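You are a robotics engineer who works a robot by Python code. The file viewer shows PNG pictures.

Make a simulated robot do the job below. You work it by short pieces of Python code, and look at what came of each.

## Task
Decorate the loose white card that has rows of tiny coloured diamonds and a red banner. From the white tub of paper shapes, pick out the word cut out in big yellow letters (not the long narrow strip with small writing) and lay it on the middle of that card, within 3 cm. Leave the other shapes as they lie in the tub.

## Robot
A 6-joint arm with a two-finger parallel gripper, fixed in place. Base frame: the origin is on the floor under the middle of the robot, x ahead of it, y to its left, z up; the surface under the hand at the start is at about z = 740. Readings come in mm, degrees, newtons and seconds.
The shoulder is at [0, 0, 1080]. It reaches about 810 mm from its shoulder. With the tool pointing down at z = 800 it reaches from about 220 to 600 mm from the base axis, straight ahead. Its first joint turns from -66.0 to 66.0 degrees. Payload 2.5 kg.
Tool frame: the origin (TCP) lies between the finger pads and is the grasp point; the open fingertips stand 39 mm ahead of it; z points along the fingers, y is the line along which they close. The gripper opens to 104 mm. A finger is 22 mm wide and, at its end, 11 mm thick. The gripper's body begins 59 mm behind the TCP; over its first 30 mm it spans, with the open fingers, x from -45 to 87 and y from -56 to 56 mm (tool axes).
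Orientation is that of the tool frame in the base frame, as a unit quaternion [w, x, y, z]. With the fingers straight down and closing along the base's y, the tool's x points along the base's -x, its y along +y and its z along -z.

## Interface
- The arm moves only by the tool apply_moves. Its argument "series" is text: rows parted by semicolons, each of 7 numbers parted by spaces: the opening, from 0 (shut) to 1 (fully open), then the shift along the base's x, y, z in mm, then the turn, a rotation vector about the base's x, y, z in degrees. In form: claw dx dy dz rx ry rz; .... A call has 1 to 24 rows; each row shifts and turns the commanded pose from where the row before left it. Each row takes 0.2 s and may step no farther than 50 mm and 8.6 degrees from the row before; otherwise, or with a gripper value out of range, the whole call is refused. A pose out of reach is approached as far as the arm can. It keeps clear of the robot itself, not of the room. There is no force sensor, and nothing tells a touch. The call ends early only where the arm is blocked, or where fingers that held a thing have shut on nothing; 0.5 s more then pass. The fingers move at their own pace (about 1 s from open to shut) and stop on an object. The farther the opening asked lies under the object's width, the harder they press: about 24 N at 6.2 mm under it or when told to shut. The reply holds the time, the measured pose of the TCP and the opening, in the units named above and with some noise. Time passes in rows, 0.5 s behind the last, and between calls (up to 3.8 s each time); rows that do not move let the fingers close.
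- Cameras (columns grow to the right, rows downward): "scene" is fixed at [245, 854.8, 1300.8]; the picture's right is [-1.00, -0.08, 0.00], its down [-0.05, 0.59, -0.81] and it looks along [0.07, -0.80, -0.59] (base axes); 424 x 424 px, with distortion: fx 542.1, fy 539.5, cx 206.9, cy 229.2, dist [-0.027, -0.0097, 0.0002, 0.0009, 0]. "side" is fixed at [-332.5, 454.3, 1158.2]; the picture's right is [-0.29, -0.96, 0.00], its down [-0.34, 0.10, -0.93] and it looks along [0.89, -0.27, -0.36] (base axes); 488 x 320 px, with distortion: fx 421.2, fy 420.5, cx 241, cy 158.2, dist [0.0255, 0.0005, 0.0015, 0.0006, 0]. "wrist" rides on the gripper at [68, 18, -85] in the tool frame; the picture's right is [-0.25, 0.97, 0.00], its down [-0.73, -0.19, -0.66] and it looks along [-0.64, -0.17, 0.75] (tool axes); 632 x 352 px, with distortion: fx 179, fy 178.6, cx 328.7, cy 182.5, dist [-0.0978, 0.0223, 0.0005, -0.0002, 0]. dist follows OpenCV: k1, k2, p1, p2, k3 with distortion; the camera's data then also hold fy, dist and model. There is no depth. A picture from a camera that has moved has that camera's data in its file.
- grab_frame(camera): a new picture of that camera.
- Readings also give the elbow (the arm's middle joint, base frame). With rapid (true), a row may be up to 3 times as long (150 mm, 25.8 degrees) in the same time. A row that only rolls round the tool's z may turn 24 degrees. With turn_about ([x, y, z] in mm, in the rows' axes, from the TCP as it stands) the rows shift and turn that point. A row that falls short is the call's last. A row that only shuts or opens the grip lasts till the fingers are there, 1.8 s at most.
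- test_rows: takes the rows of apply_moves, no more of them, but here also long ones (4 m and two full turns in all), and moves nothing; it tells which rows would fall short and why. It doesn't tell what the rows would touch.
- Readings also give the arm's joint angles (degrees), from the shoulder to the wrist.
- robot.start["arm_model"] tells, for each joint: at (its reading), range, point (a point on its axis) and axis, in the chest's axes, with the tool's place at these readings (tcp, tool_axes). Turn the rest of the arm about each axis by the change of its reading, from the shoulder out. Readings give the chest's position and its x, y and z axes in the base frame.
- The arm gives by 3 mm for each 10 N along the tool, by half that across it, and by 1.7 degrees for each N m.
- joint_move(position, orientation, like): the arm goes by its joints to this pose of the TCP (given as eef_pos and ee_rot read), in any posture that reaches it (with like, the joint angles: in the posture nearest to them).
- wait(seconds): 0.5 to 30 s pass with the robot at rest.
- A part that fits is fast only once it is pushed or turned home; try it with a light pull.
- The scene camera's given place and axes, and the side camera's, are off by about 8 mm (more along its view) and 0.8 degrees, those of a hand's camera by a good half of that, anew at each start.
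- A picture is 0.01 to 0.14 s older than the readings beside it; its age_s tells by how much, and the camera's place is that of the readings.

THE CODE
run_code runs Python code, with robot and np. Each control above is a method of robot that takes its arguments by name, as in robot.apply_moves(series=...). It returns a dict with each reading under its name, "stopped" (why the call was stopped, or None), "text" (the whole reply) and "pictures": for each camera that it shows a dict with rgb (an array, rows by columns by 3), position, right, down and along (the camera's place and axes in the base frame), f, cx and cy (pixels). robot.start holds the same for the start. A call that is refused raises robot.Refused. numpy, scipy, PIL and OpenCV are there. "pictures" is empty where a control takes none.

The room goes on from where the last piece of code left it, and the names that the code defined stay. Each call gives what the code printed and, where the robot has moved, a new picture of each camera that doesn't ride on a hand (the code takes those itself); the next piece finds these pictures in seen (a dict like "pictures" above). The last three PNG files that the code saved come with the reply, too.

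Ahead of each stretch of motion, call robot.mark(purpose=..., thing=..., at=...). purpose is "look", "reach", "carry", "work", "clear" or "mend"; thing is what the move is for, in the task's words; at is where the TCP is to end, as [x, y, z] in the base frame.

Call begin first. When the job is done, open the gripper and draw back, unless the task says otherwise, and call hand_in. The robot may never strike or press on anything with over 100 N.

Request:
begin()

```text
The code runs in /workdir/runs/start0.
clock: 0.0
eef_pos: [252.2, 299.0, 1066.3]
ee_rot: [0.001, 0.0, 1.0, 0.0]
gripper_width: 103.9
joint angles: [-49.7, 20.6, 0.0, 98.1, -20.0, 72.1, 29.6]
elbow: [92.5, 106.7, 1381.8]
chest position: [0.7, 0.0, 1080.5]
chest axes: [[1.0, -0.0002, 0.0], [0.0002, 1.0, 0.0], [0.0, 0.0, 1.0]]
at 0 s; pictures: scene, side
```

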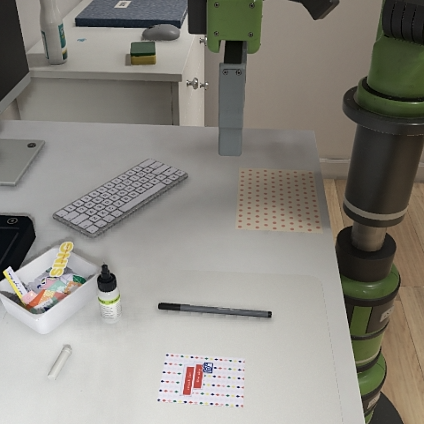

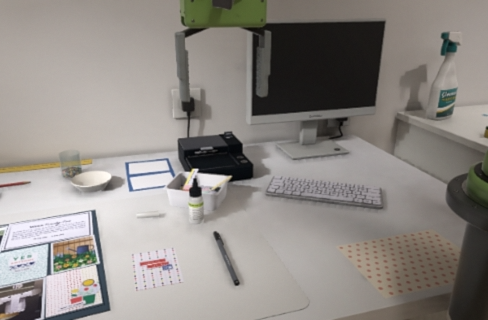

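```python
import cv2, json
from PIL import Image
print(robot.start.keys())
print(robot.start['arm_model'])
pics={}
for c in ['scene','side','wrist']:
    r=robot.grab_frame(camera=c)
    p=r['pictures'][c]; pics[c]=p
    print(c,{k:v for k,v in p.items() if k!='rgb'})
def crop(p,x0,y0,x1,y1,s,name):
    im=Image.fromarray(np.asarray(p['rgb']).astype(np.uint8)).crop((x0,y0,x1,y1)).resize((int((x1-x0)*s),int((y1-y0)*s)),Image.BICUBIC)
    im.save(name); return im
crop(pics['scene'],0,220,140,350,7,'a.png')
crop(pics['side'],150,150,250,235,9,'b.png')
crop(pics['wrist'],0,0,632,352,2,'c.png')
```

```text
dict_keys(['stopped', 'text', 'clock', 'eef_pos', 'ee_rot', 'gripper_width', 'joint angles', 'elbow', 'chest position', 'chest axes', 'pictures', 'arm_model'])
{'at': [-49.68, 20.61, 0.0, 98.1, -19.97, 72.11, 29.62], 'range': [[-64.0, 64.0], [-84.0, 118.0], [0.0, 0.0], [2.0, 147.0], [-164.0, 164.0], [-164.0, 164.0], [-172.0, 172.0]], 'point': [[0.0, 0.0, -115.0], [0.0, 0.0, 0.0], [22.5, 26.6, 92.7], [91.7, 108.1, 299.3], [149.3, 175.9, 281.8], [253.4, 298.7, 193.6], [253.4, 298.7, 129.6]], 'axis': [[0.0, 0.0, -1.0], [-0.7625, 0.647, 0.0], [0.0, 0.0, 0.0], [-0.7625, 0.647, 0.0], [0.5675, 0.6688, -0.4803], [-0.4286, 0.7527, -0.4997], [-0.0003, 0.0005, -1.0]], 'slides': [False, False, False, False, False, False, False], 'tcp': [253.4, 298.8, -14.9], 'tool_axes': [[-1.0, -0.0006, 0.0003], [-0.0006, 1.0, 0.0005], [-0.0003, 0.0005, -1.0]]}
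scene {'position': array([ 245. ,  854.8, 1300.8]), 'right': array([-0.9964, -0.0846,  0.    ]), 'down': array([-0.0501,  0.5899, -0.8059]), 'along': array([ 0.0682, -0.803 , -0.592 ]), 'f': 542.1, 'cx': 206.9, 'cy': 229.2, 'fy': 539.5, 'dist': array([-0.027 , -0.0097,  0.0002,  0.0009,  0.    ]), 'model': 'radial', 'age_s': 0.03}
side {'position': array([-332.5,  454.3, 1158.2]), 'right': array([-0.2881, -0.9576,  0.    ]), 'down': array([-0.3448,  0.1037, -0.9329]), 'along': array([ 0.8934, -0.2688, -0.36  ]), 'f': 421.2, 'cx': 241.0, 'cy': 158.2, 'fy': 420.5, 'dist': array([0.0255, 0.0005, 0.0015, 0.0006, 0.    ]), 'model': 'radial', 'age_s': 0.049}
wrist {'position': array([ 185.8,  316.5, 1149.7]), 'right': array([2.522e-01, 9.677e-01, 3.000e-04]), 'down': array([ 0.7301, -0.1905,  0.6563]), 'along': array([ 0.6351, -0.1653, -0.7545]), 'f': 179.0, 'cx': 328.7, 'cy': 182.5, 'fy': 178.6, 'dist': array([-0.0978,  0.0223,  0.0005, -0.0002,  0.    ]), 'model': 'radial', 'age_s': 0.031}
at 0 s; pictures: a.png, b.png, c.png
```

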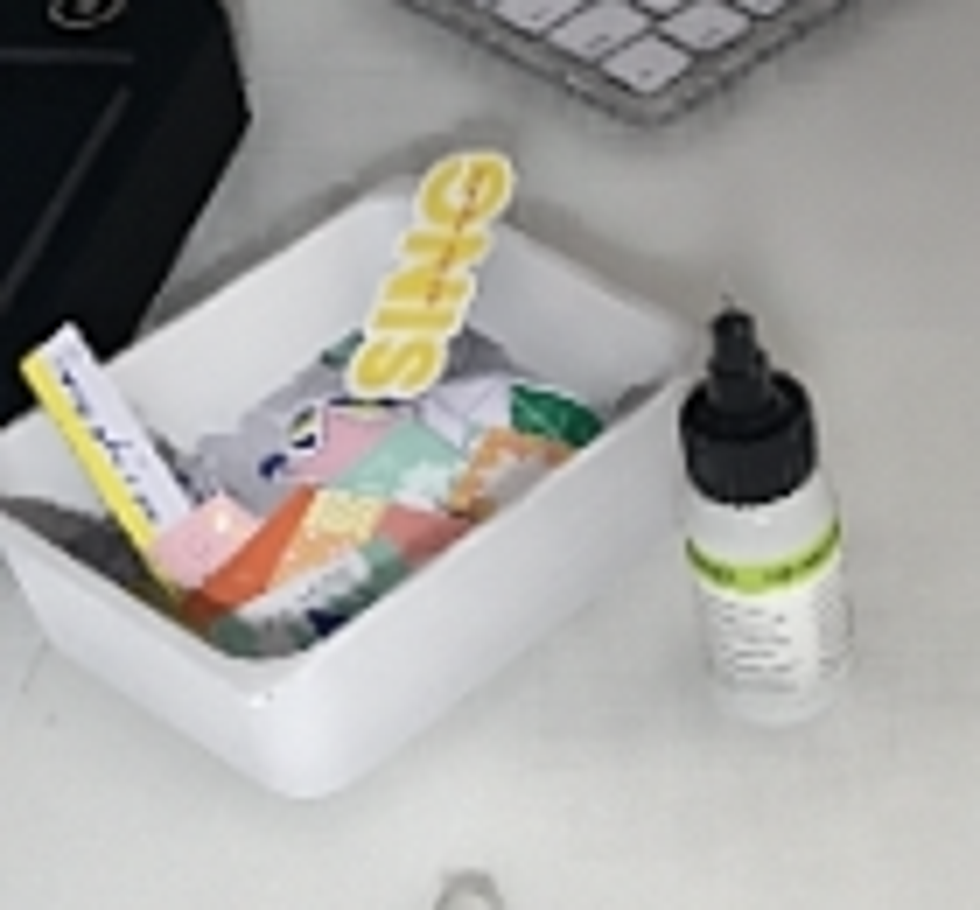

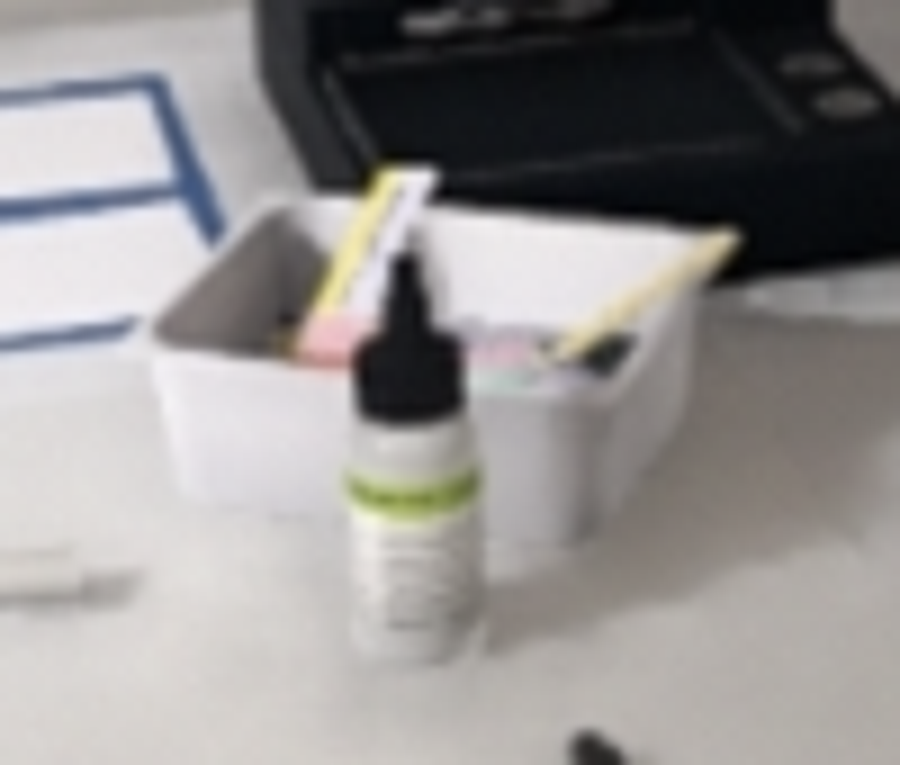

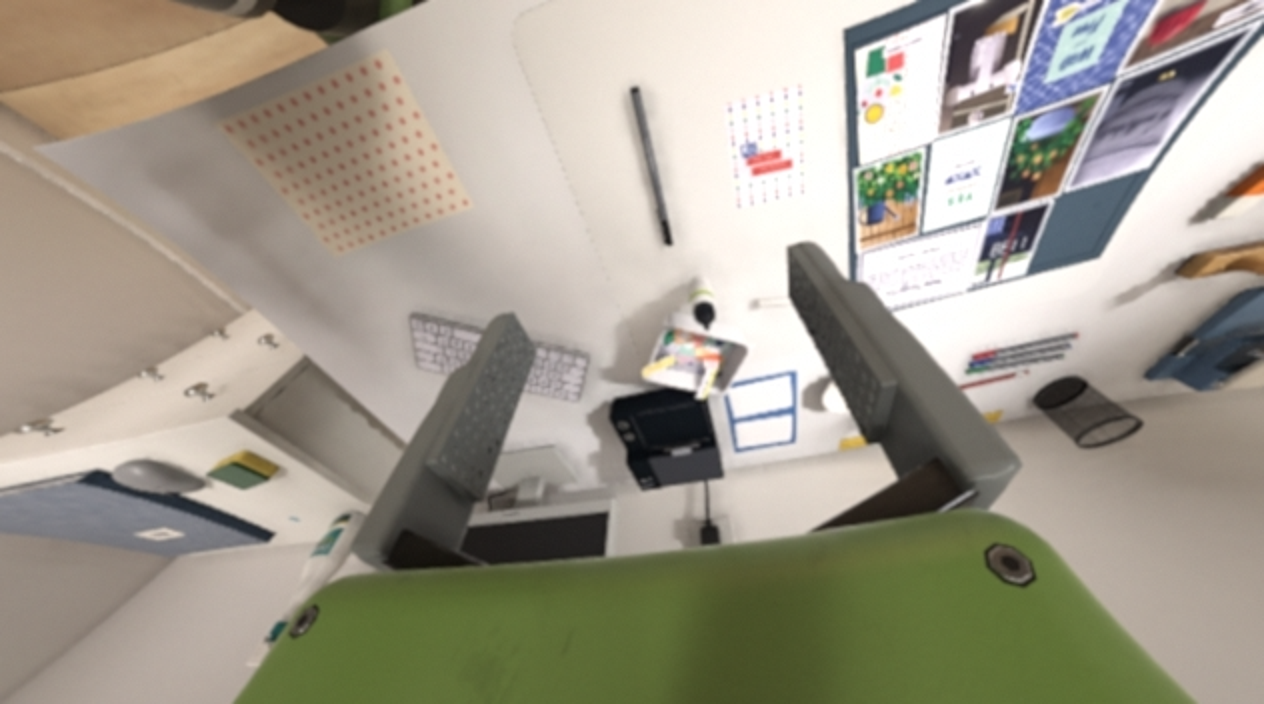

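```python
def K(p): return np.array([[p['f'],0,p['cx']],[0,p['fy'],p['cy']],[0,0,1.]])
def Rm(p): return np.array([p['right'],p['down'],p['along']])
def ray(p,u,v):
    x=cv2.undistortPointsIter(np.array([[[u,v]]],float),K(p),np.array(p['dist']),None,None,(3,100,1e-9))[0,0]
    d=Rm(p).T@np.array([x[0],x[1],1.]); return np.array(p['position'],float),d/np.linalg.norm(d)
def proj(p,X):
    X=np.atleast_2d(np.array(X,float)); Xc=(X-p['position'])@Rm(p).T
    return cv2.projectPoints(Xc,np.zeros(3),np.zeros(3),K(p),np.array(p['dist']))[0][:,0]
def onz(p,u,v,z):
    o,d=ray(p,u,v); return o+d*(z-o[2])/d[2]
def tri(obs):
    A=np.zeros((3,3));b=np.zeros(3);rs=[]
    for p,u,v in obs:
        o,d=ray(p,u,v);M=np.eye(3)-np.outer(d,d);A+=M;b+=M@o;rs.append((o,M))
    X=np.linalg.solve(A,b); return X.round(1),[round(float(np.linalg.norm(M@(X-o))),1) for o,M in rs]
def avg(cam,n=8):
    ps=[robot.grab_frame(camera=cam)['pictures'][cam] for i in range(n)]
    p=dict(ps[-1]); p['rgb']=np.mean([np.asarray(q['rgb'],float) for q in ps],0)
    for k in ['position','right','down','along']: p[k]=np.mean([q[k] for q in ps],0)
    return p
S0,D0,W0=avg('scene'),avg('side'),avg('wrist')
def sa(u,v): return (S0,(u+.5)/7-.5,220+(v+.5)/7-.5)
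def sb(u,v): return (D0,150+(u+.5)/9-.5,150+(v+.5)/9-.5)
print('word top',tri([sa(478,153),sb(735,235)]))
print('word bottom',tri([sa(392,398),sb(560,355)]))
print('glue tip',tri([sa(732,312),sb(402,255)]))
crop(S0,140,335,270,424,8,'a.png')
crop(D0,115,235,200,305,10,'b.png')
crop(W0,300,30,420,210,6,'c.png')
```

```text
word top (array([512.8, 219. , 785.1]), [8.3, 8.3])
word bottom (array([524.4, 262.4, 751.5]), [7.4, 7.4])
glue tip (array([426.8, 318.2, 828.4]), [8.3, 8.3])
at 0 s; pictures: a.png, b.png, c.png
```

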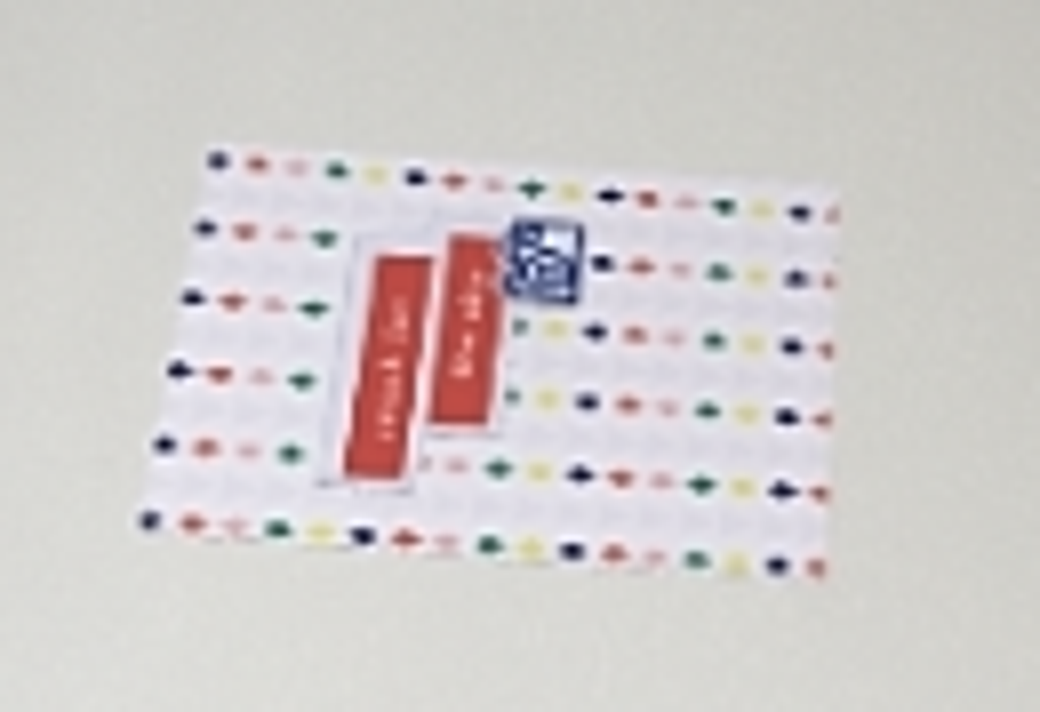

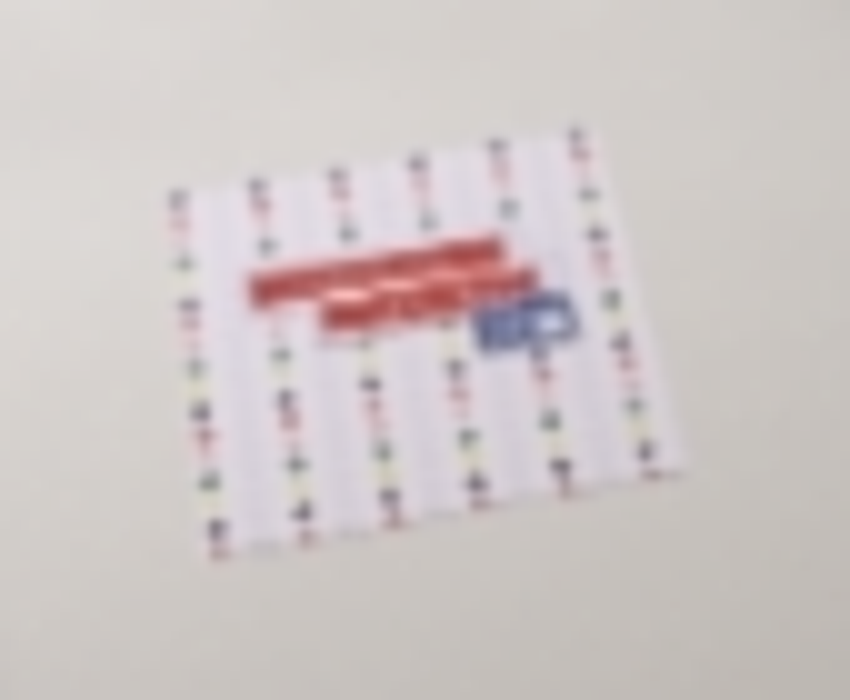

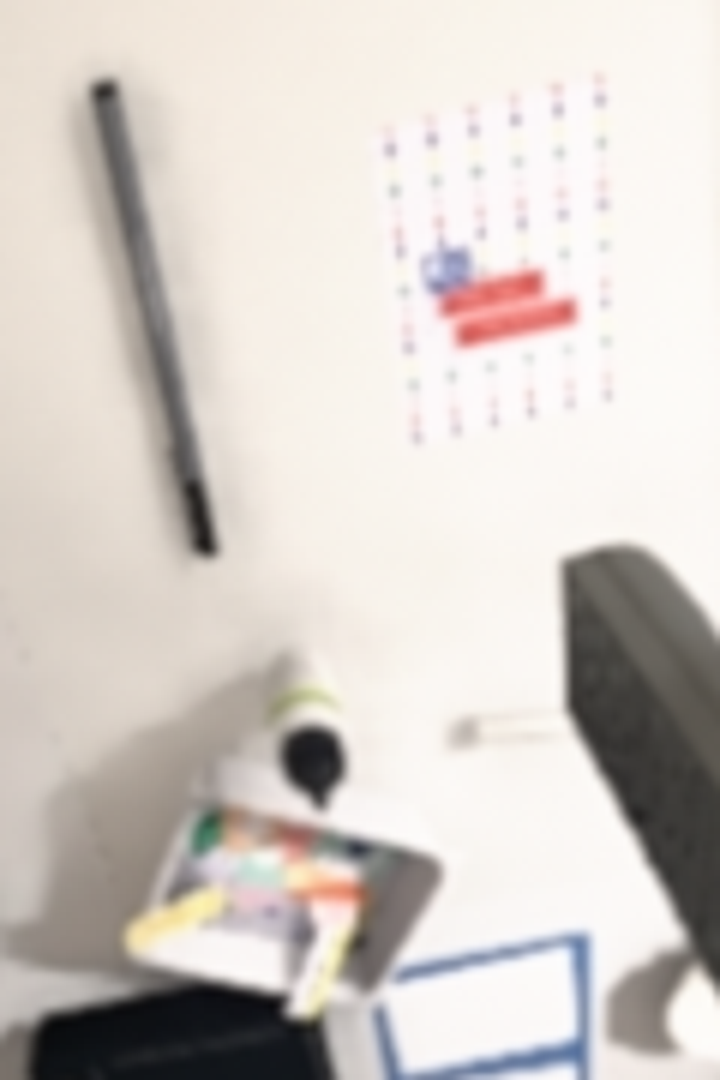

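```python
crop(S0,40,140,340,340,4,'a.png')
crop(D0,190,160,470,320,4.5,'b.png')
crop(W0,90,10,370,220,4.5,'c.png')
```

```text
at 0 s; pictures: a.png, b.png, c.png
```

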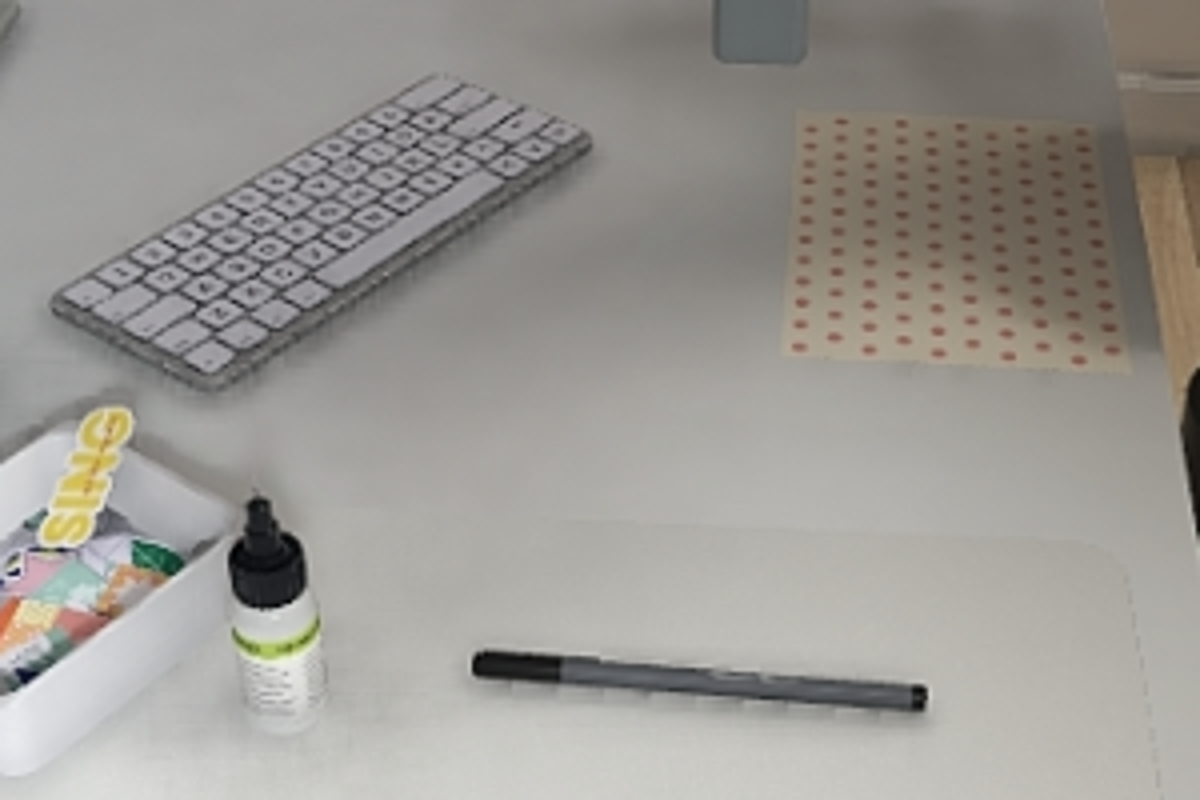

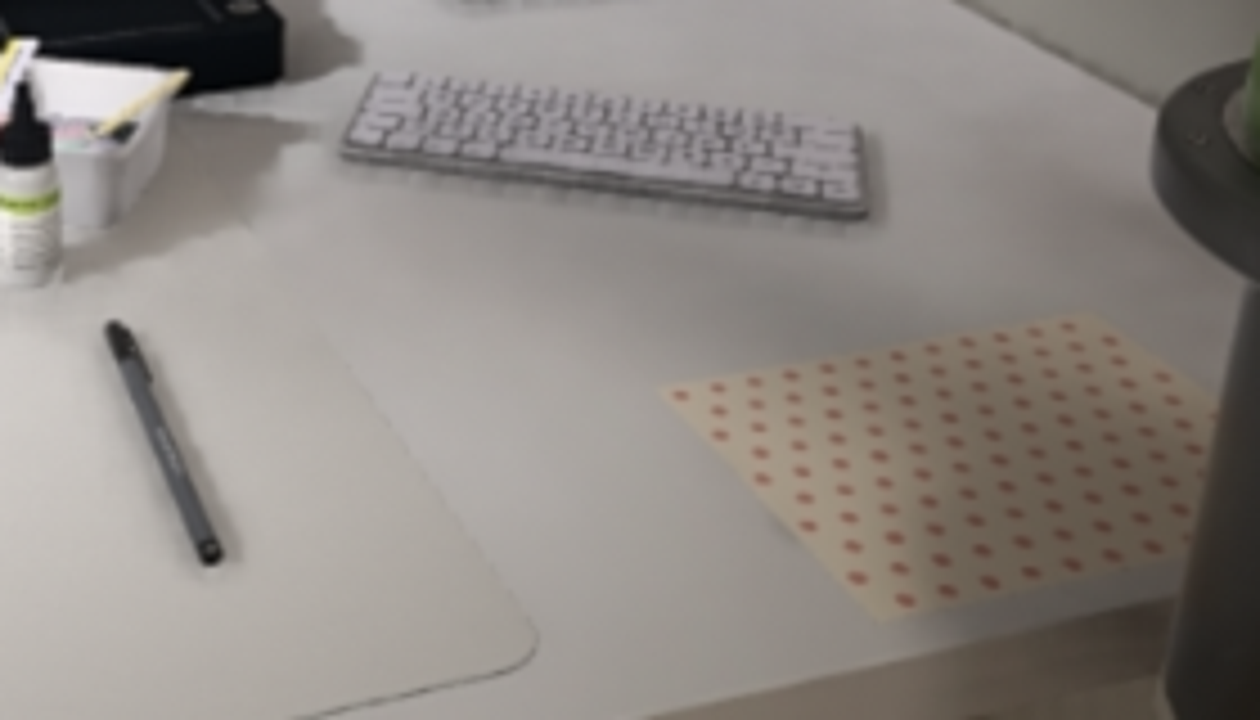

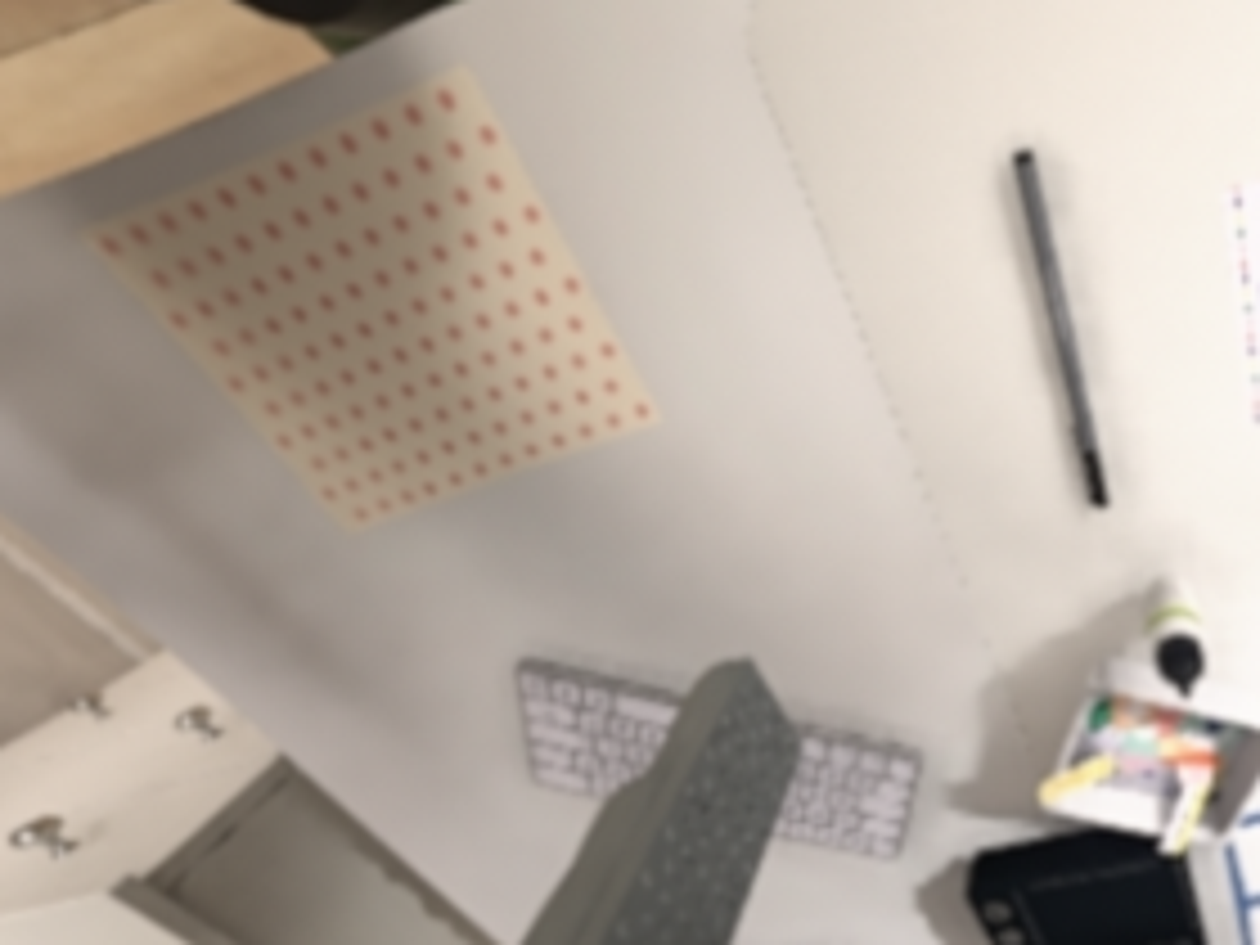

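```python
from scipy.spatial.transform import Rotation as Rot
from PIL import ImageDraw
def q2R(q): return Rot.from_quat([q[1],q[2],q[3],q[0]]).as_matrix()
def pose(n=8):
    rs=[robot.grab_frame(camera='side') for i in range(n)]
    P=np.mean([r['eef_pos'] for r in rs],0); R=Rot.from_matrix([q2R(r['ee_rot']) for r in rs]).mean().as_matrix()
    return P,R,np.mean([r['gripper_width'] for r in rs])
r=robot.grab_frame(camera='side'); print(r['text'], r.keys())
P0=np.array(robot.start['eef_pos']);R0=q2R(robot.start['ee_rot'])
def cropm(p,x0,y0,x1,y1,s,name,pts=(),lines=()):
    im=crop(p,x0,y0,x1,y1,s,name); d=ImageDraw.Draw(im)
    if len(pts):
        for u,v in proj(p,pts):
            a,b=(u-x0+.5)*s-.5,(v-y0+.5)*s-.5; d.ellipse([a-3,b-3,a+3,b+3],outline=(255,0,0))
    for L in lines:
        q=(proj(p,L)-[x0,y0]+.5)*s-.5; d.line([tuple(x) for x in q],fill=(255,0,0))
    im.save(name); return im
tips=[P0+R0@np.array([x,y,39]) for x in(-11,11) for y in(-63,-52,52,63)]
cropm(S0,180,20,290,170,6,'a.png',tips)
cropm(D0,160,10,290,120,8,'b.png',tips)
cropm(W0,160,100,530,300,3.5,'c.png',tips)
```

```text
taken dict_keys(['stopped', 'text', 'taken', 'pictures'])
at 0 s; pictures: a.png, b.png, c.png
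```

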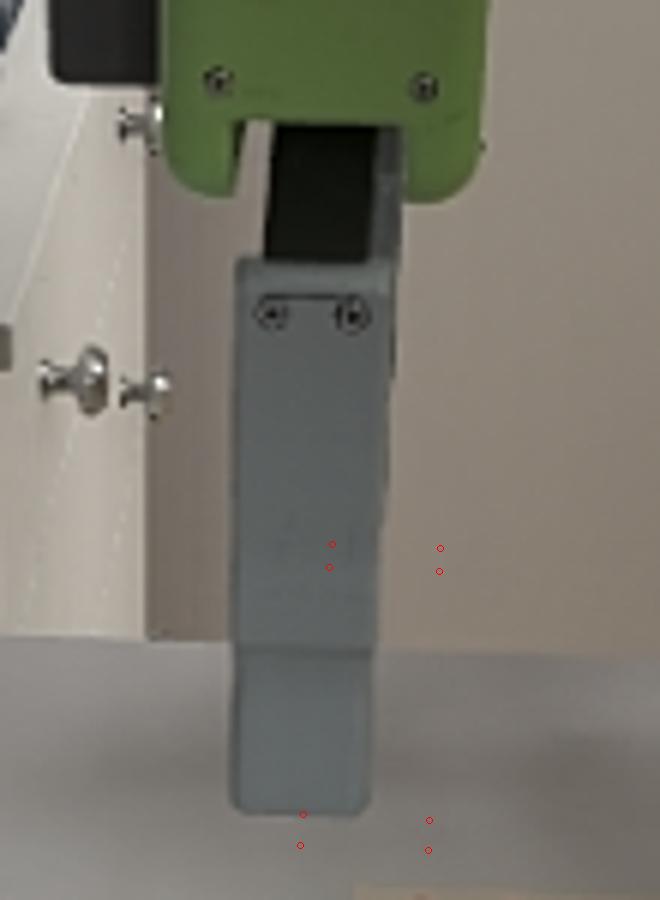

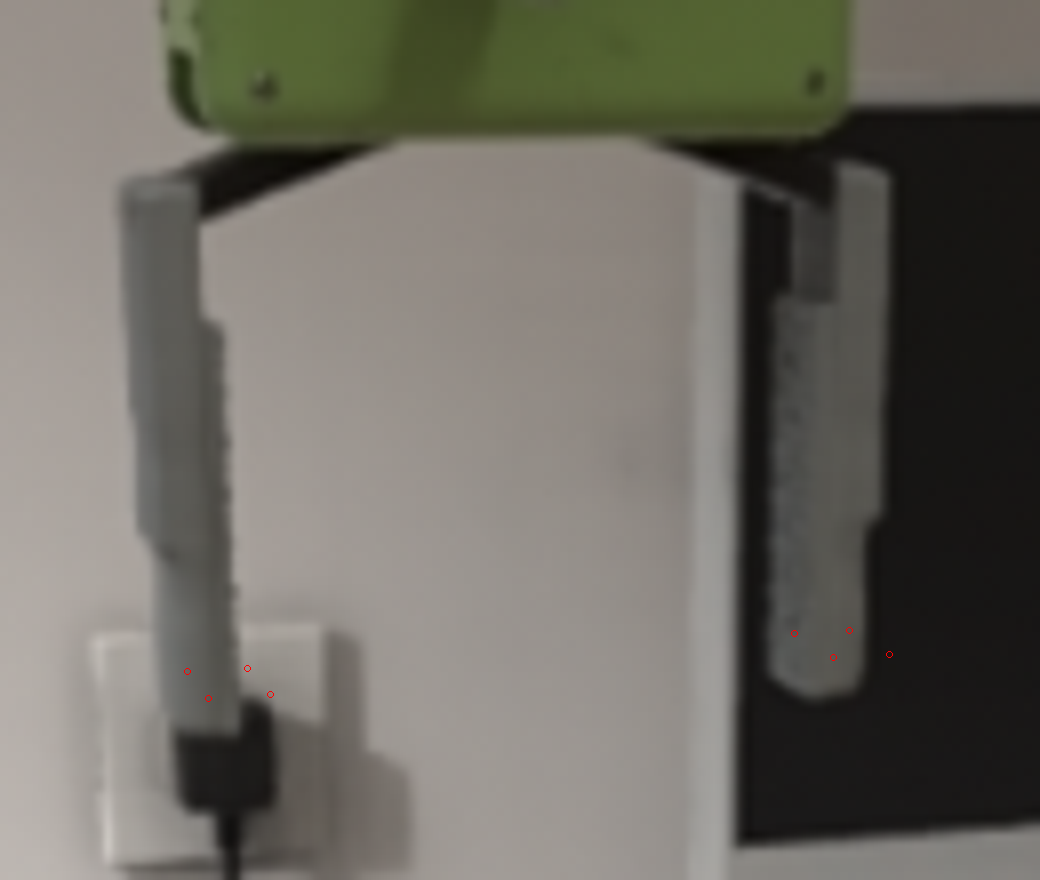

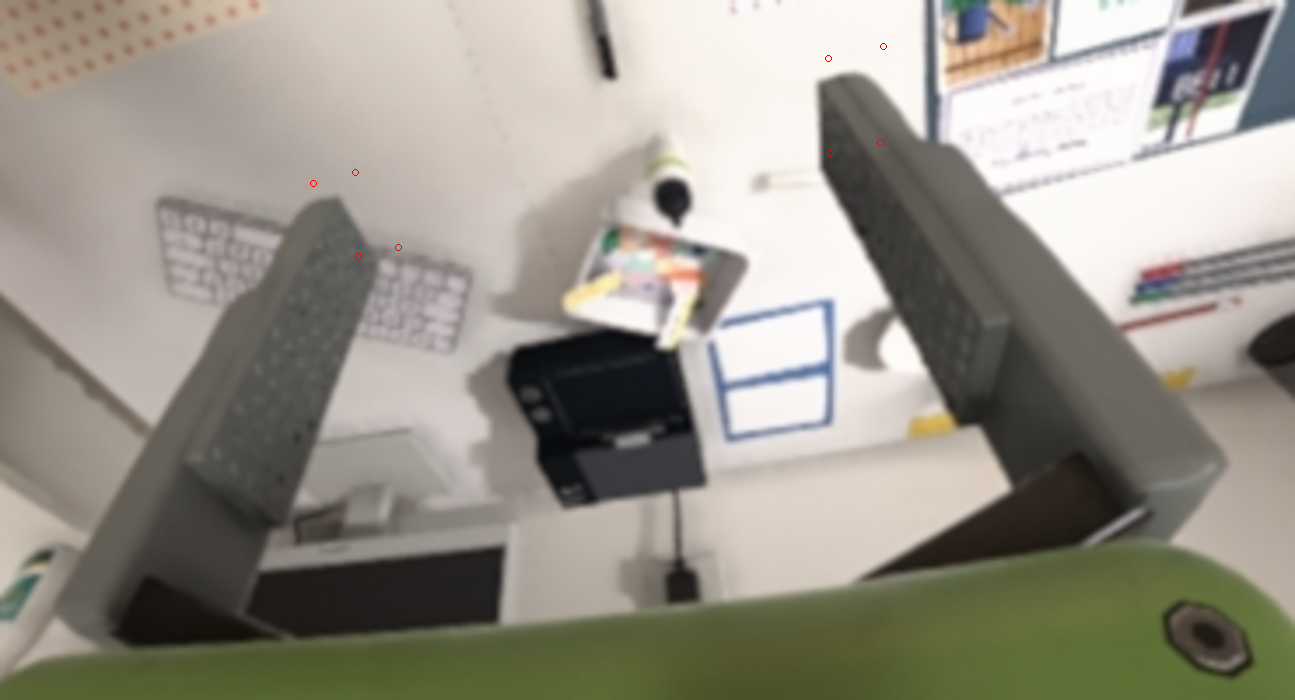

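```python
from scipy.optimize import least_squares
def px(x0,y0,s): return lambda u,v:(x0+(u+.5)/s-.5,y0+(v+.5)/s-.5)
views={'S0':(S0,'scene'),'D0':(D0,'side'),'W0':(W0,'wrist')}
OBS=[] # name, view, uv, sigma
def add(view,f,sig=0.4,**k):
    for n,uv in k.items(): OBS.append((n,view,np.array(f(*uv)),sig))
add('S0',px(140,335,8),c1=(218,160),c2=(150,521),c3=(799,212),c4=(777,566))
add('D0',px(115,235,10),c1=(577,137),c2=(178,198),c3=(647,452),c4=(217,529))
add('W0',px(300,30,6),c1=(418,438),c2=(608,396),c3=(391,149),c4=(601,98))
add('S0',px(40,140,4),p1=(799,347),p2=(811,130),p3=(1114,350),p4=(1082,132))
add('D0',px(190,160,4.5),p1=(681,395),p2=(1069,326),p3=(905,600))
add('W0',px(90,10,4.5),p1=(643,410),p2=(361,514),p3=(447,100),p4=(111,245))
add('S0',px(40,140,4),0.8,pen1=(474,664),pen2=(926,698),glue=(258,500),k1=(210,355),k2=(560,131),k3=(88,293))
add('D0',px(190,160,4.5),0.8,pen1=(113,328),pen2=(211,555),glue=(22,84),k1=(368,135),k2=(842,187),k3=(393,78))
add('W0',px(90,10,4.5),0.8,pen1=(1100,503),pen2=(1023,154),glue=(1187,693),k1=(903,768),k2=(534,684),k3=(884,846))
add('S0',px(0,220,7),1.0,wt=(478,153),wb=(392,398),st=(45,340))
add('D0',px(150,150,9),1.0,wt=(735,235),wb=(560,355),st=(410,170))
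add('W0',px(300,30,6),1.0,wt=(127,942),wb=(226,897),st=(303,1019))
FIX={}
FIX['fa']=P0+R0@np.array([0,59,39]); add('S0',px(180,20,6),1.2,fa=(300,814))
FIX['fb']=P0+R0@np.array([11,52,39]); FIX['fc']=P0+R0@np.array([11,-52,39])
add('D0',px(160,10,8),1.0,fb=(241,735),fc=(808,698))
add('W0',px(160,100,3.5),2.0,fb=(819,78),fc=(337,195))
FIX['fd']=P0+R0@np.array([-11,52,39]); FIX['fe']=P0+R0@np.array([-11,-52,39])
add('W0',px(160,100,3.5),2.0,fd=(821,168),fe=(378,262))
def corr(p,d):
    q=dict(p); R=Rm(p); q['position']=p['position']+R.T@d[:3]
    R2=Rot.from_rotvec(np.radians(d[3:])).as_matrix()@R
    q['right'],q['down'],q['along']=R2; return q
cams=['scene','side','wrist']
def bundle(verbose=True):
    global CAL,PT,ZT
    names=sorted({o[0] for o in OBS if o[0] not in FIX})
    X0=[tri([(views[o[1]][0],*o[2]) for o in OBS if o[0]==n])[0] for n in names]
    wv=[v for v in views if views[v][1]=='wrist']
    def unpack(x):
        cal={c:x[6*i:6*i+6] for i,c in enumerate(cams)}; zt=x[18]
        pv={v:x[19+6*i:25+6*i] for i,v in enumerate(wv)}
        pt=dict(zip(names,x[19+6*len(wv):].reshape(-1,3))); pt.update(FIX); return cal,zt,pt,pv
    def res(x):
        cal,zt,pt,pv=unpack(x); V={v:corr(p,cal[c]+pv.get(v,0)) for v,(p,c) in views.items()}
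        r=[(proj(V[v],pt[n])[0]-uv)/s for n,v,uv,s in OBS]
        r+=[cal['scene']/[5,5,8,.5,.5,.5],cal['side']/[5,5,8,.5,.5,.5],cal['wrist']/[3,3,4,.3,.3,.3]]
        r+=[pv[v]/[.5,.5,.5,.1,.1,.1] for v in wv]
        r+=[[(pt[n][2]-zt)/.5 for n in['p1','p2','p3','p4']],[(pt[n][2]-zt-1.5)/1 for n in['c1','c2','c3','c4']],[(zt-740)/5]]
        return np.concatenate(r)
    s=least_squares(res,np.r_[np.zeros(18),740,np.zeros(6*len(wv)),np.ravel(X0)],loss='soft_l1')
    CAL,ZT,PT,pv=unpack(s.x)
    if verbose:
        print({k:v.round(2) for k,v in CAL.items()},ZT,s.cost)
        for n in names: print(n,PT[n].round(1))
        for o,rr in zip(OBS,s.fun[:2*len(OBS)].reshape(-1,2)):
            if np.abs(rr).max()>1.8: print('res',o[0],o[1],(rr*o[3]).round(1))
    return {v:corr(p,CAL[c]+pv.get(v,0)) for v,(p,c) in views.items()}
V=bundle()
crop(S0,35,232,90,287,18,'a.png')
crop(D0,200,165,245,200,22,'b.png')
crop(W0,312,165,352,200,24,'c.png')
```

```text
{'scene': array([ 9.97,  0.77, 21.01,  0.15, -0.26,  0.09]), 'side': array([ 0.8 , -4.72, -1.2 , -0.2 , -0.46, -0.03]), 'wrist': array([ 2.71, -3.97,  0.56,  0.23, -0.24, -0.14])} 740.8925576056527 12.057893114532218
c1 [323.9 378.2 742.1]
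c2 [324.4 447.7 742.3]
c3 [230.2 381.2 742.4]
c4 [231.1 447.8 742.4]
glue [410.1 316.9 835.9]
k1 [485.  127.2 750.6]
k2 [361.5 -67.6 752. ]
k3 [549.6  86.9 750.6]
p1 [240.2  86.7 740.9]
p2 [240.5 -98.8 740.8]
p3 [106.8  77.8 741.1]
p4 [ 106.6 -107.6  740.9]
pen1 [347.8 293.7 745.4]
pen2 [190.1 298.2 746.9]
st [562.4 286.8 793. ]
wb [503.7 263.1 762.1]
wt [492.9 219.9 794. ]
at 0 s; pictures: a.png, b.png, c.png
```

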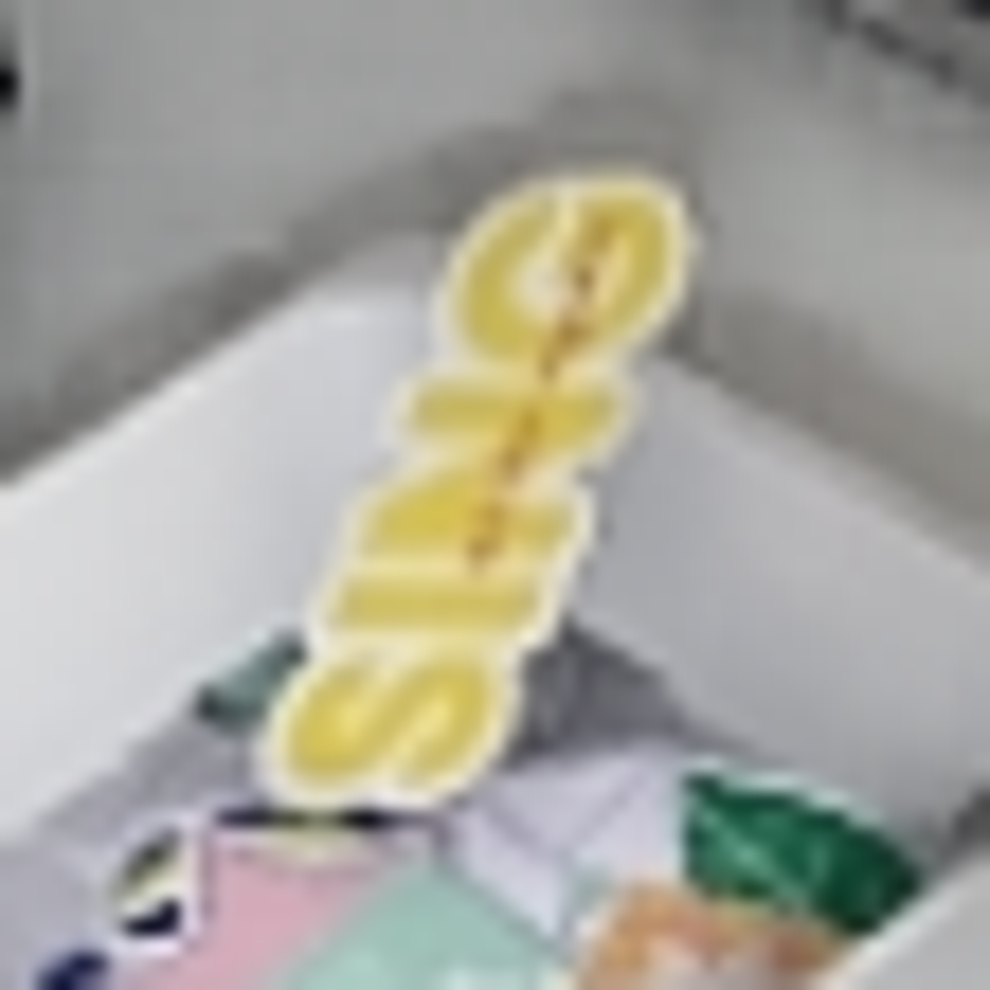

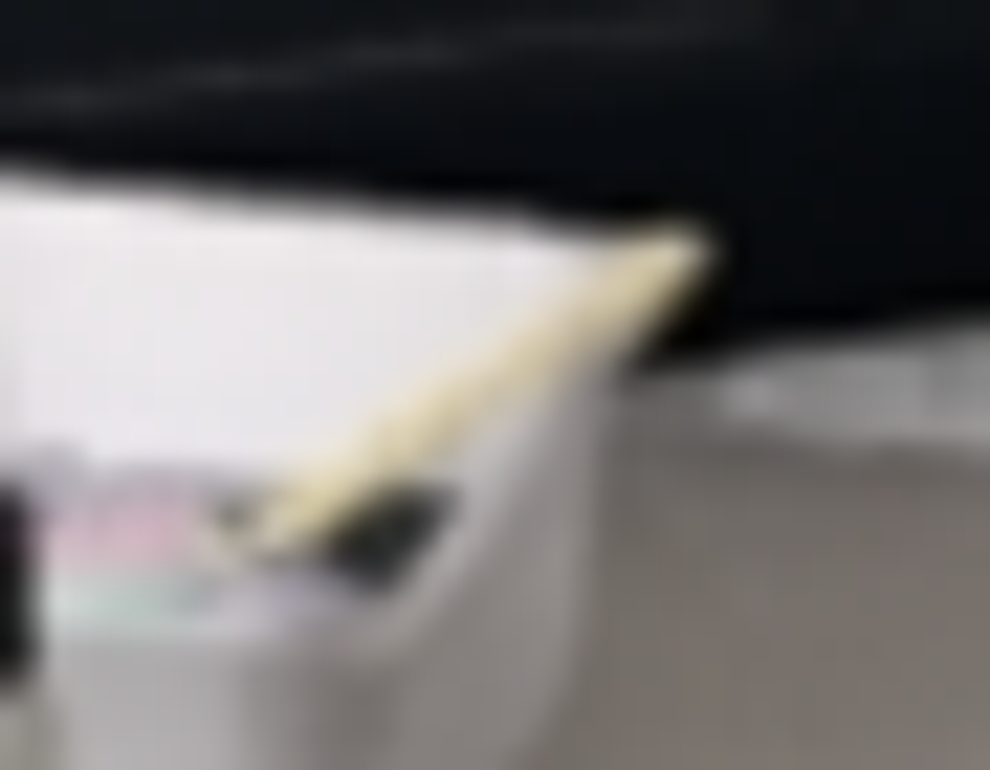

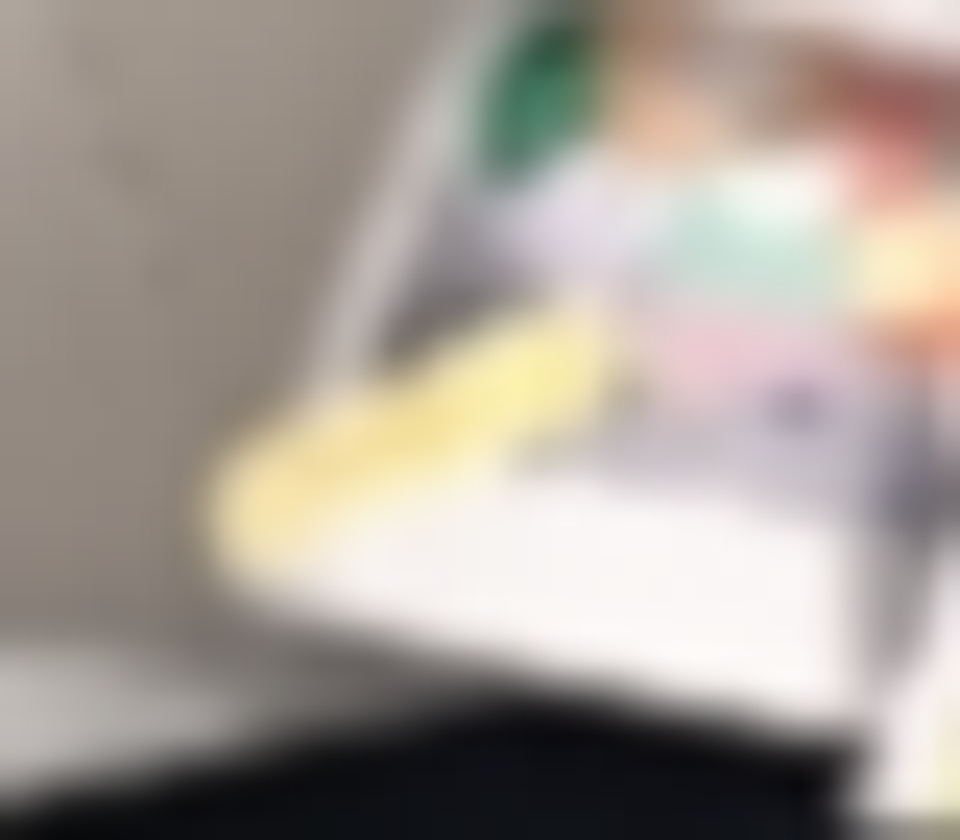

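```python
S,D,W=V['S0'],V['D0'],V['W0']
fa=px(0,220,7); fb=px(150,150,9); fc=px(300,30,6)
print('near-left corner',tri([(S,*fa(262,690)),(D,*fb(143,335)),(W,*fc(448,862))]))
print('near-right corner',tri([(S,*fa(705,345)),(D,*fb(590,402)),(W,*fc(198,790))]))
print('far-right corner',tri([(S,*fa(398,176)),(D,*fb(700,240)),(W,*fc(130,962))]))
for z in(784,787):
    print(z,[onz(S,*fa(u,v),z).round(0) for u,v in[(262,690),(705,345),(398,176),(520,222),(660,300),(110,365),(340,205)]])
def ortho(p,o,ex,ey,w,h,s,name=None,grid=10):
    a=(np.arange(int(w*s))+.5)/s-w/2;b=(np.arange(int(h*s))+.5)/s-h/2
    A,B=np.meshgrid(a,b);X=np.array(o)+A[...,None]*np.array(ex)+B[...,None]*np.array(ey)
    Xc=(X.reshape(-1,3)-p['position'])@Rm(p).T; x=Xc[:,0]/Xc[:,2];y=Xc[:,1]/Xc[:,2];r2=x*x+y*y;k=p['dist']
    f=1+k[0]*r2+k[1]*r2**2; u=(x*f+2*k[2]*x*y+k[3]*(r2+2*x*x))*p['f']+p['cx']; v=(y*f+k[2]*(r2+2*y*y)+2*k[3]*x*y)*p['fy']+p['cy']
    im=cv2.remap(np.asarray(p['rgb'],np.float32),u.reshape(A.shape).astype(np.float32),v.reshape(A.shape).astype(np.float32),cv2.INTER_CUBIC)
    im=np.clip(im,0,255).astype(np.uint8)
    if grid:
        for g in np.arange(-200,200,grid):
            for gg in np.arange(-200,200,grid):
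                cv2.circle(im,(int((g+w/2)*s),int((gg+h/2)*s)),4 if g==0 and gg==0 else 2,(255,0,0),-1)
    if name: Image.fromarray(im).save(name)
    return im
ims=[ortho(p,[500,270,786],[0,-1,0],[-1,0,0],180,180,4) for p in(S,W,D)]
Image.fromarray(np.hstack(ims)).save('a.png')
ax=PT['wt']-PT['wb'];ax/=np.linalg.norm(ax);wd=np.cross(ax,[0,0,1.]);wd/=np.linalg.norm(wd);nn=np.cross(wd,ax);print(ax,wd,nn)
ims=[ortho(p,(PT['wt']+PT['wb'])/2,wd,-ax,60,90,9) for p in(S,W,D)]
Image.fromarray(np.hstack(ims)).save('b.png')
```

```text
near-left corner (array([492.7, 365.5, 784. ]), [2.3, 2.5, 1.4])
near-right corner (array([430.6, 269.8, 784.9]), [2.8, 2.4, 3.2])
far-right corner (array([512.3, 219.3, 785.7]), [0.3, 4.3, 4.0])
784 [array([491., 369., 784.]), array([434., 266., 784.]), array([513., 217., 784.]), array([482., 230., 784.]), array([446., 253., 784.]), array([552., 283., 784.]), array([522., 228., 784.])]
787 [array([490., 371., 787.]), array([433., 269., 787.]), array([511., 221., 787.]), array([481., 234., 787.]), array([445., 256., 787.]), array([551., 286., 787.]), array([521., 231., 787.])]
[-0.19725779 -0.78855687  0.58246667] [-0.97010817  0.24267291  0.        ] [0.14134888 0.56505567 0.81285459]
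at 0 s; pictures: b.png
```

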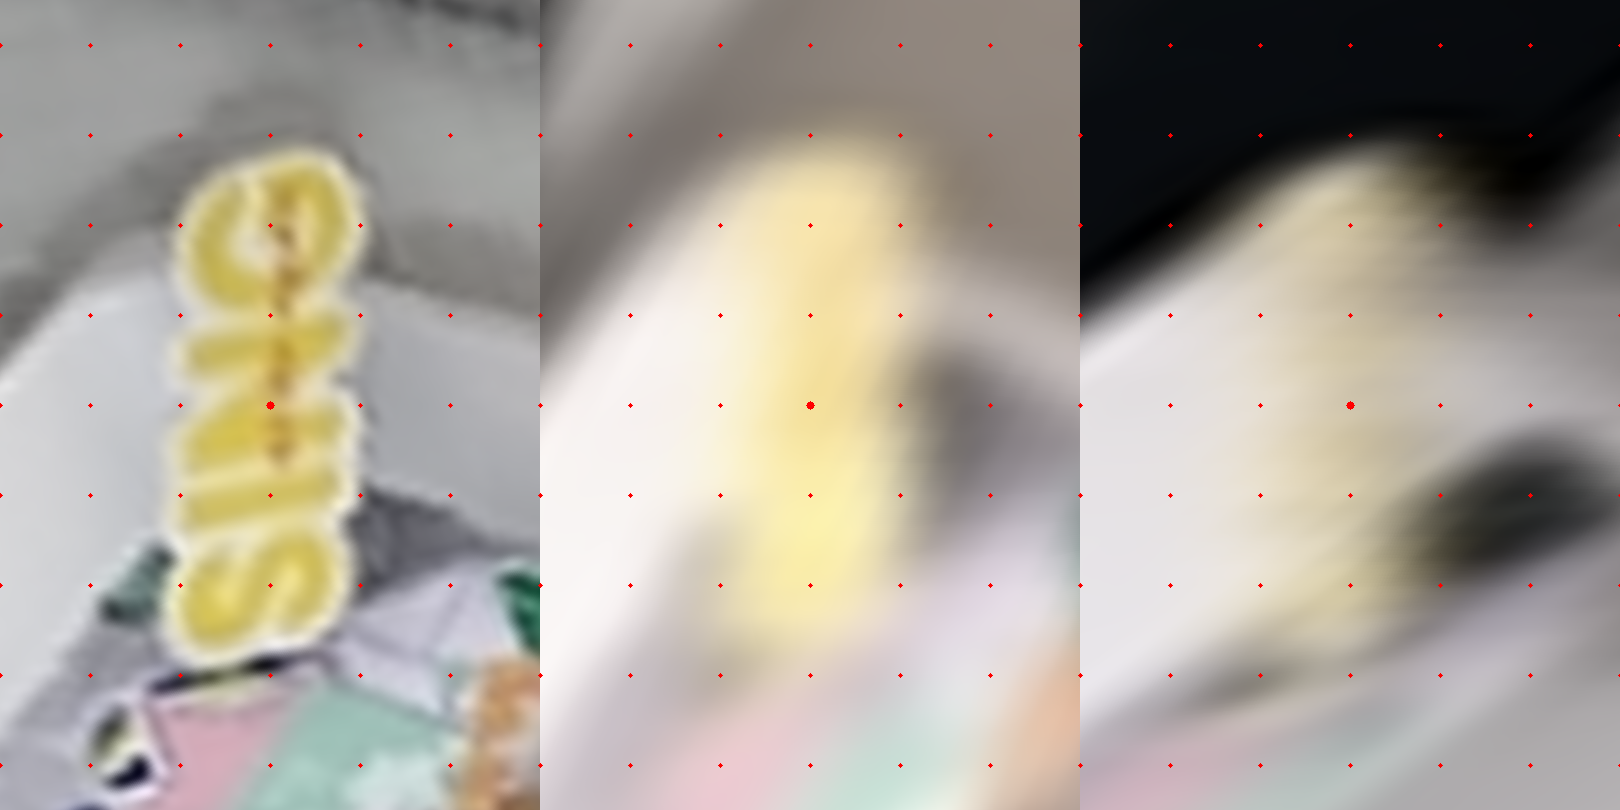

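```python
AM=robot.start['arm_model']; CH=np.array(robot.start['chest position'])
def fk(q):
    R=np.eye(3);t=np.zeros(3);pts=[]
    for i in range(7):
        a=np.array(AM['axis'][i]);p=np.array(AM['point'][i]); pts.append(R@p+t+CH)
        if np.linalg.norm(a)<.5: continue
        Ri=Rot.from_rotvec(a/np.linalg.norm(a)*np.radians(q[i]-AM['at'][i])).as_matrix()
        t=t+R@(p-Ri@p);R=R@Ri
    return R@np.array(AM['tcp'])+t+CH,R@np.array(AM['tool_axes']).T,np.array(pts)
def ik(P,R,q0):
    def f(q):
        p,r,_=fk(q);return np.r_[p-P,200*Rot.from_matrix(r@R.T).as_rotvec(),q[2],1e-3*(q-q0)]
    s=least_squares(f,q0);return s.x,s.cost
def frame(z,y):
    z=np.array(z,float);z/=np.linalg.norm(z);y=np.array(y,float);y-=z*(y@z);y/=np.linalg.norm(y);return np.c_[np.cross(y,z),y,z]
def rows(poses,Pc,Rc):
    out=[]
    for g,P,R in poses:
        d=P-Pc;rv=np.degrees(Rot.from_matrix(R@Rc.T).as_rotvec());Pc,Rc=P,R
        out.append(f"{g:.4f} "+" ".join(f"{x:.3f}" for x in np.r_[d,rv]))
    return "; ".join(out)
def slerp(Ra,Rb,t): return Rot.from_rotvec(Rot.from_matrix(Rb@Ra.T).as_rotvec()*t).as_matrix()@Ra
def bez(C,t):
    C=[np.array(c,float) for c in C]
    while len(C)>1: C=[a+(b-a)*t for a,b in zip(C,C[1:])]
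    return C[0]
ease=lambda t:t*t*(3-2*t)
fs=px(140,335,8)
cc=np.array([onz(S,*fs(u,v),742.3) for u,v in[(205,143),(840,187),(828,582),(133,537)]]);CARD=cc.mean(0);print(cc.round(1),CARD)
print('monitor foot',[onz(D,u,v,745).round() for u,v in[(293,159),(349,152),(276,145)]])
print('scanner',[onz(D,u,v,741).round() for u,v in[(253,178),(231,181)]])
print('monitor corner',tri([(D,247,124),(W,307,250)]))
Rg=frame(-ax,nn); Ppre=PT['wt']+95*ax
N=16
path=[(1+(0.2-1)*min(1,(i+1)/10),bez([P0,P0+[110,-90,-40],Ppre+70*ax,Ppre],ease((i+1)/N)),slerp(R0,Rg,ease(min(1,(i+1)/(N-1))))) for i in range(N)]
q=np.array(robot.start['joint angles'])
for g,P,R in path:
    q,c=ik(P,R,q);print(round(g,2),P.round(),q.round(),round(c,2),fk(q)[2][5].round())
print(robot.test_rows(series=rows(path,P0,R0))['text'])
a=np.radians(30);Rp=frame([0,np.cos(a),-np.sin(a)],[0,0,1]);Pp=CARD+[0,27,0]-Rp[:,2]*(48+60)
pl=[(0.2,Ppre,Rg),(0.2,PT['wt']+50*ax,Rg),(0,PT['wt']+60*ax+[0,0,90],Rg),(0,Pp+[0,0,80],Rp),(0,Pp,Rp)]
for g,P,R in pl:
    q,c=ik(P,R,q);print(round(g,2),P.round(),q.round(),round(c,2),fk(q)[2][3:].round().tolist())
print(robot.test_rows(series=rows(pl,P0,R0))['text'])
```

```text
[[326.6 375.  742.3]
 [223.9 375.3 742.3]
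 [223.7 449.9 742.3]
 [326.4 450.9 742.3]] [275.13563065 412.75787208 742.3       ]
monitor foot [array([666.,  -7., 745.]), array([ 671., -185.,  745.]), array([790.,  -6., 745.])]
scanner [array([582., 138., 741.]), array([580., 196., 741.])]
monitor corner (array([733.6, 102.9, 836.9]), [2.7, 2.7])
0.92 [ 256.  296. 1065.] [-49.  20.  -0.  99. -19.  71.  29.] 0.0 [ 255.  293. 1273.]
0.84 [ 266.  287. 1061.] [-46.  20.  -0. 101. -17.  67.  28.] 0.0 [ 265.  278. 1269.]
0.76 [ 282.  273. 1053.] [-42.  19.  -0. 104. -12.  62.  24.] 0.0 [ 279.  253. 1260.]
0.68 [ 303.  255. 1041.] [-37.  19.  -0. 107.  -6.  56.  18.] 0.0 [ 297.  221. 1247.]
0.6 [ 326.  234. 1025.] [-30.  21.  -0. 109.   3.  49.   9.] 0.0 [ 318.  184. 1228.]
0.52 [ 351.  211. 1006.] [-23.  23.  -0. 111.  15.  44.  -4.] 0.0 [ 339.  144. 1202.]
0.44 [376. 188. 983.] [-16.  28.  -0. 112.  29.  42. -20.] 0.0 [ 360.  103. 1172.]
0.36 [399. 168. 958.] [-10.  33.  -0. 111.  41.  42. -37.] 0.0 [ 380.   65. 1139.]
0.28 [420. 150. 934.] [ -5.  39.  -0. 109.  50.  45. -51.] 0.0 [ 396.   32. 1104.]
0.2 [438. 138. 911.] [ -1.  45.   0. 106.  56.  49. -61.] 0.0 [ 410.    7. 1070.]
0.2 [452. 132. 891.] [  2.  51.   0. 102.  60.  54. -68.] 0.0 [ 420.  -11. 1038.]
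0.2 [462. 131. 875.] [  3.  55.  -0. 100.  63.  57. -73.] 0.0 [ 426.  -22. 1012.]
0.2 [468. 134. 863.] [  3.  59.   0.  98.  65.  60. -76.] 0.0 [430. -25. 992.]
0.2 [472. 139. 855.] [  3.  61.   0.  96.  67.  62. -78.] 0.0 [431. -24. 979.]
0.2 [474. 143. 851.] [  3.  62.   0.  96.  68.  62. -79.] 0.0 [433. -21. 972.]
0.2 [474. 145. 849.] [  3.  62.  -0.  95.  68.  62. -79.] 0.0 [433. -19. 971.]
every row is in reach
0.2 [474. 145. 849.] [  3.  62.   0.  95.  68.  62. -79.] 0.0 [[305.0, -14.0, 1210.0], [363.0, -16.0, 1141.0], [433.0, -19.0, 971.0], [446.0, 31.0, 933.0]]
0.2 [483. 180. 823.] [ -2.  67.  -0.  91.  73.  60. -79.] 0.0 [[315.0, 11.0, 1184.0], [373.0, 13.0, 1115.0], [442.0, 16.0, 945.0], [455.0, 66.0, 907.0]]
0 [481. 173. 919.] [ -1.  53.   0.  97.  65.  61. -68.] 0.0 [[279.0, 5.0, 1259.0], [347.0, 6.0, 1199.0], [440.0, 8.0, 1040.0], [453.0, 59.0, 1003.0]]
0 [275. 346. 876.] [ -31.   55.   -0.  124.  101.   69. -107.] 0.0 [[244.0, 147.0, 1250.0], [270.0, 163.0, 1164.0], [275.0, 166.0, 981.0], [275.0, 221.0, 949.0]]
0 [275. 346. 796.] [ -31.   69.    0.  116.  103.   74. -116.] 0.0 [[273.0, 165.0, 1172.0], [290.0, 174.0, 1083.0], [275.0, 166.0, 901.0], [275.0, 221.0, 869.0]]
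every row is in reach
at 0 s; pictures: scene, side
```

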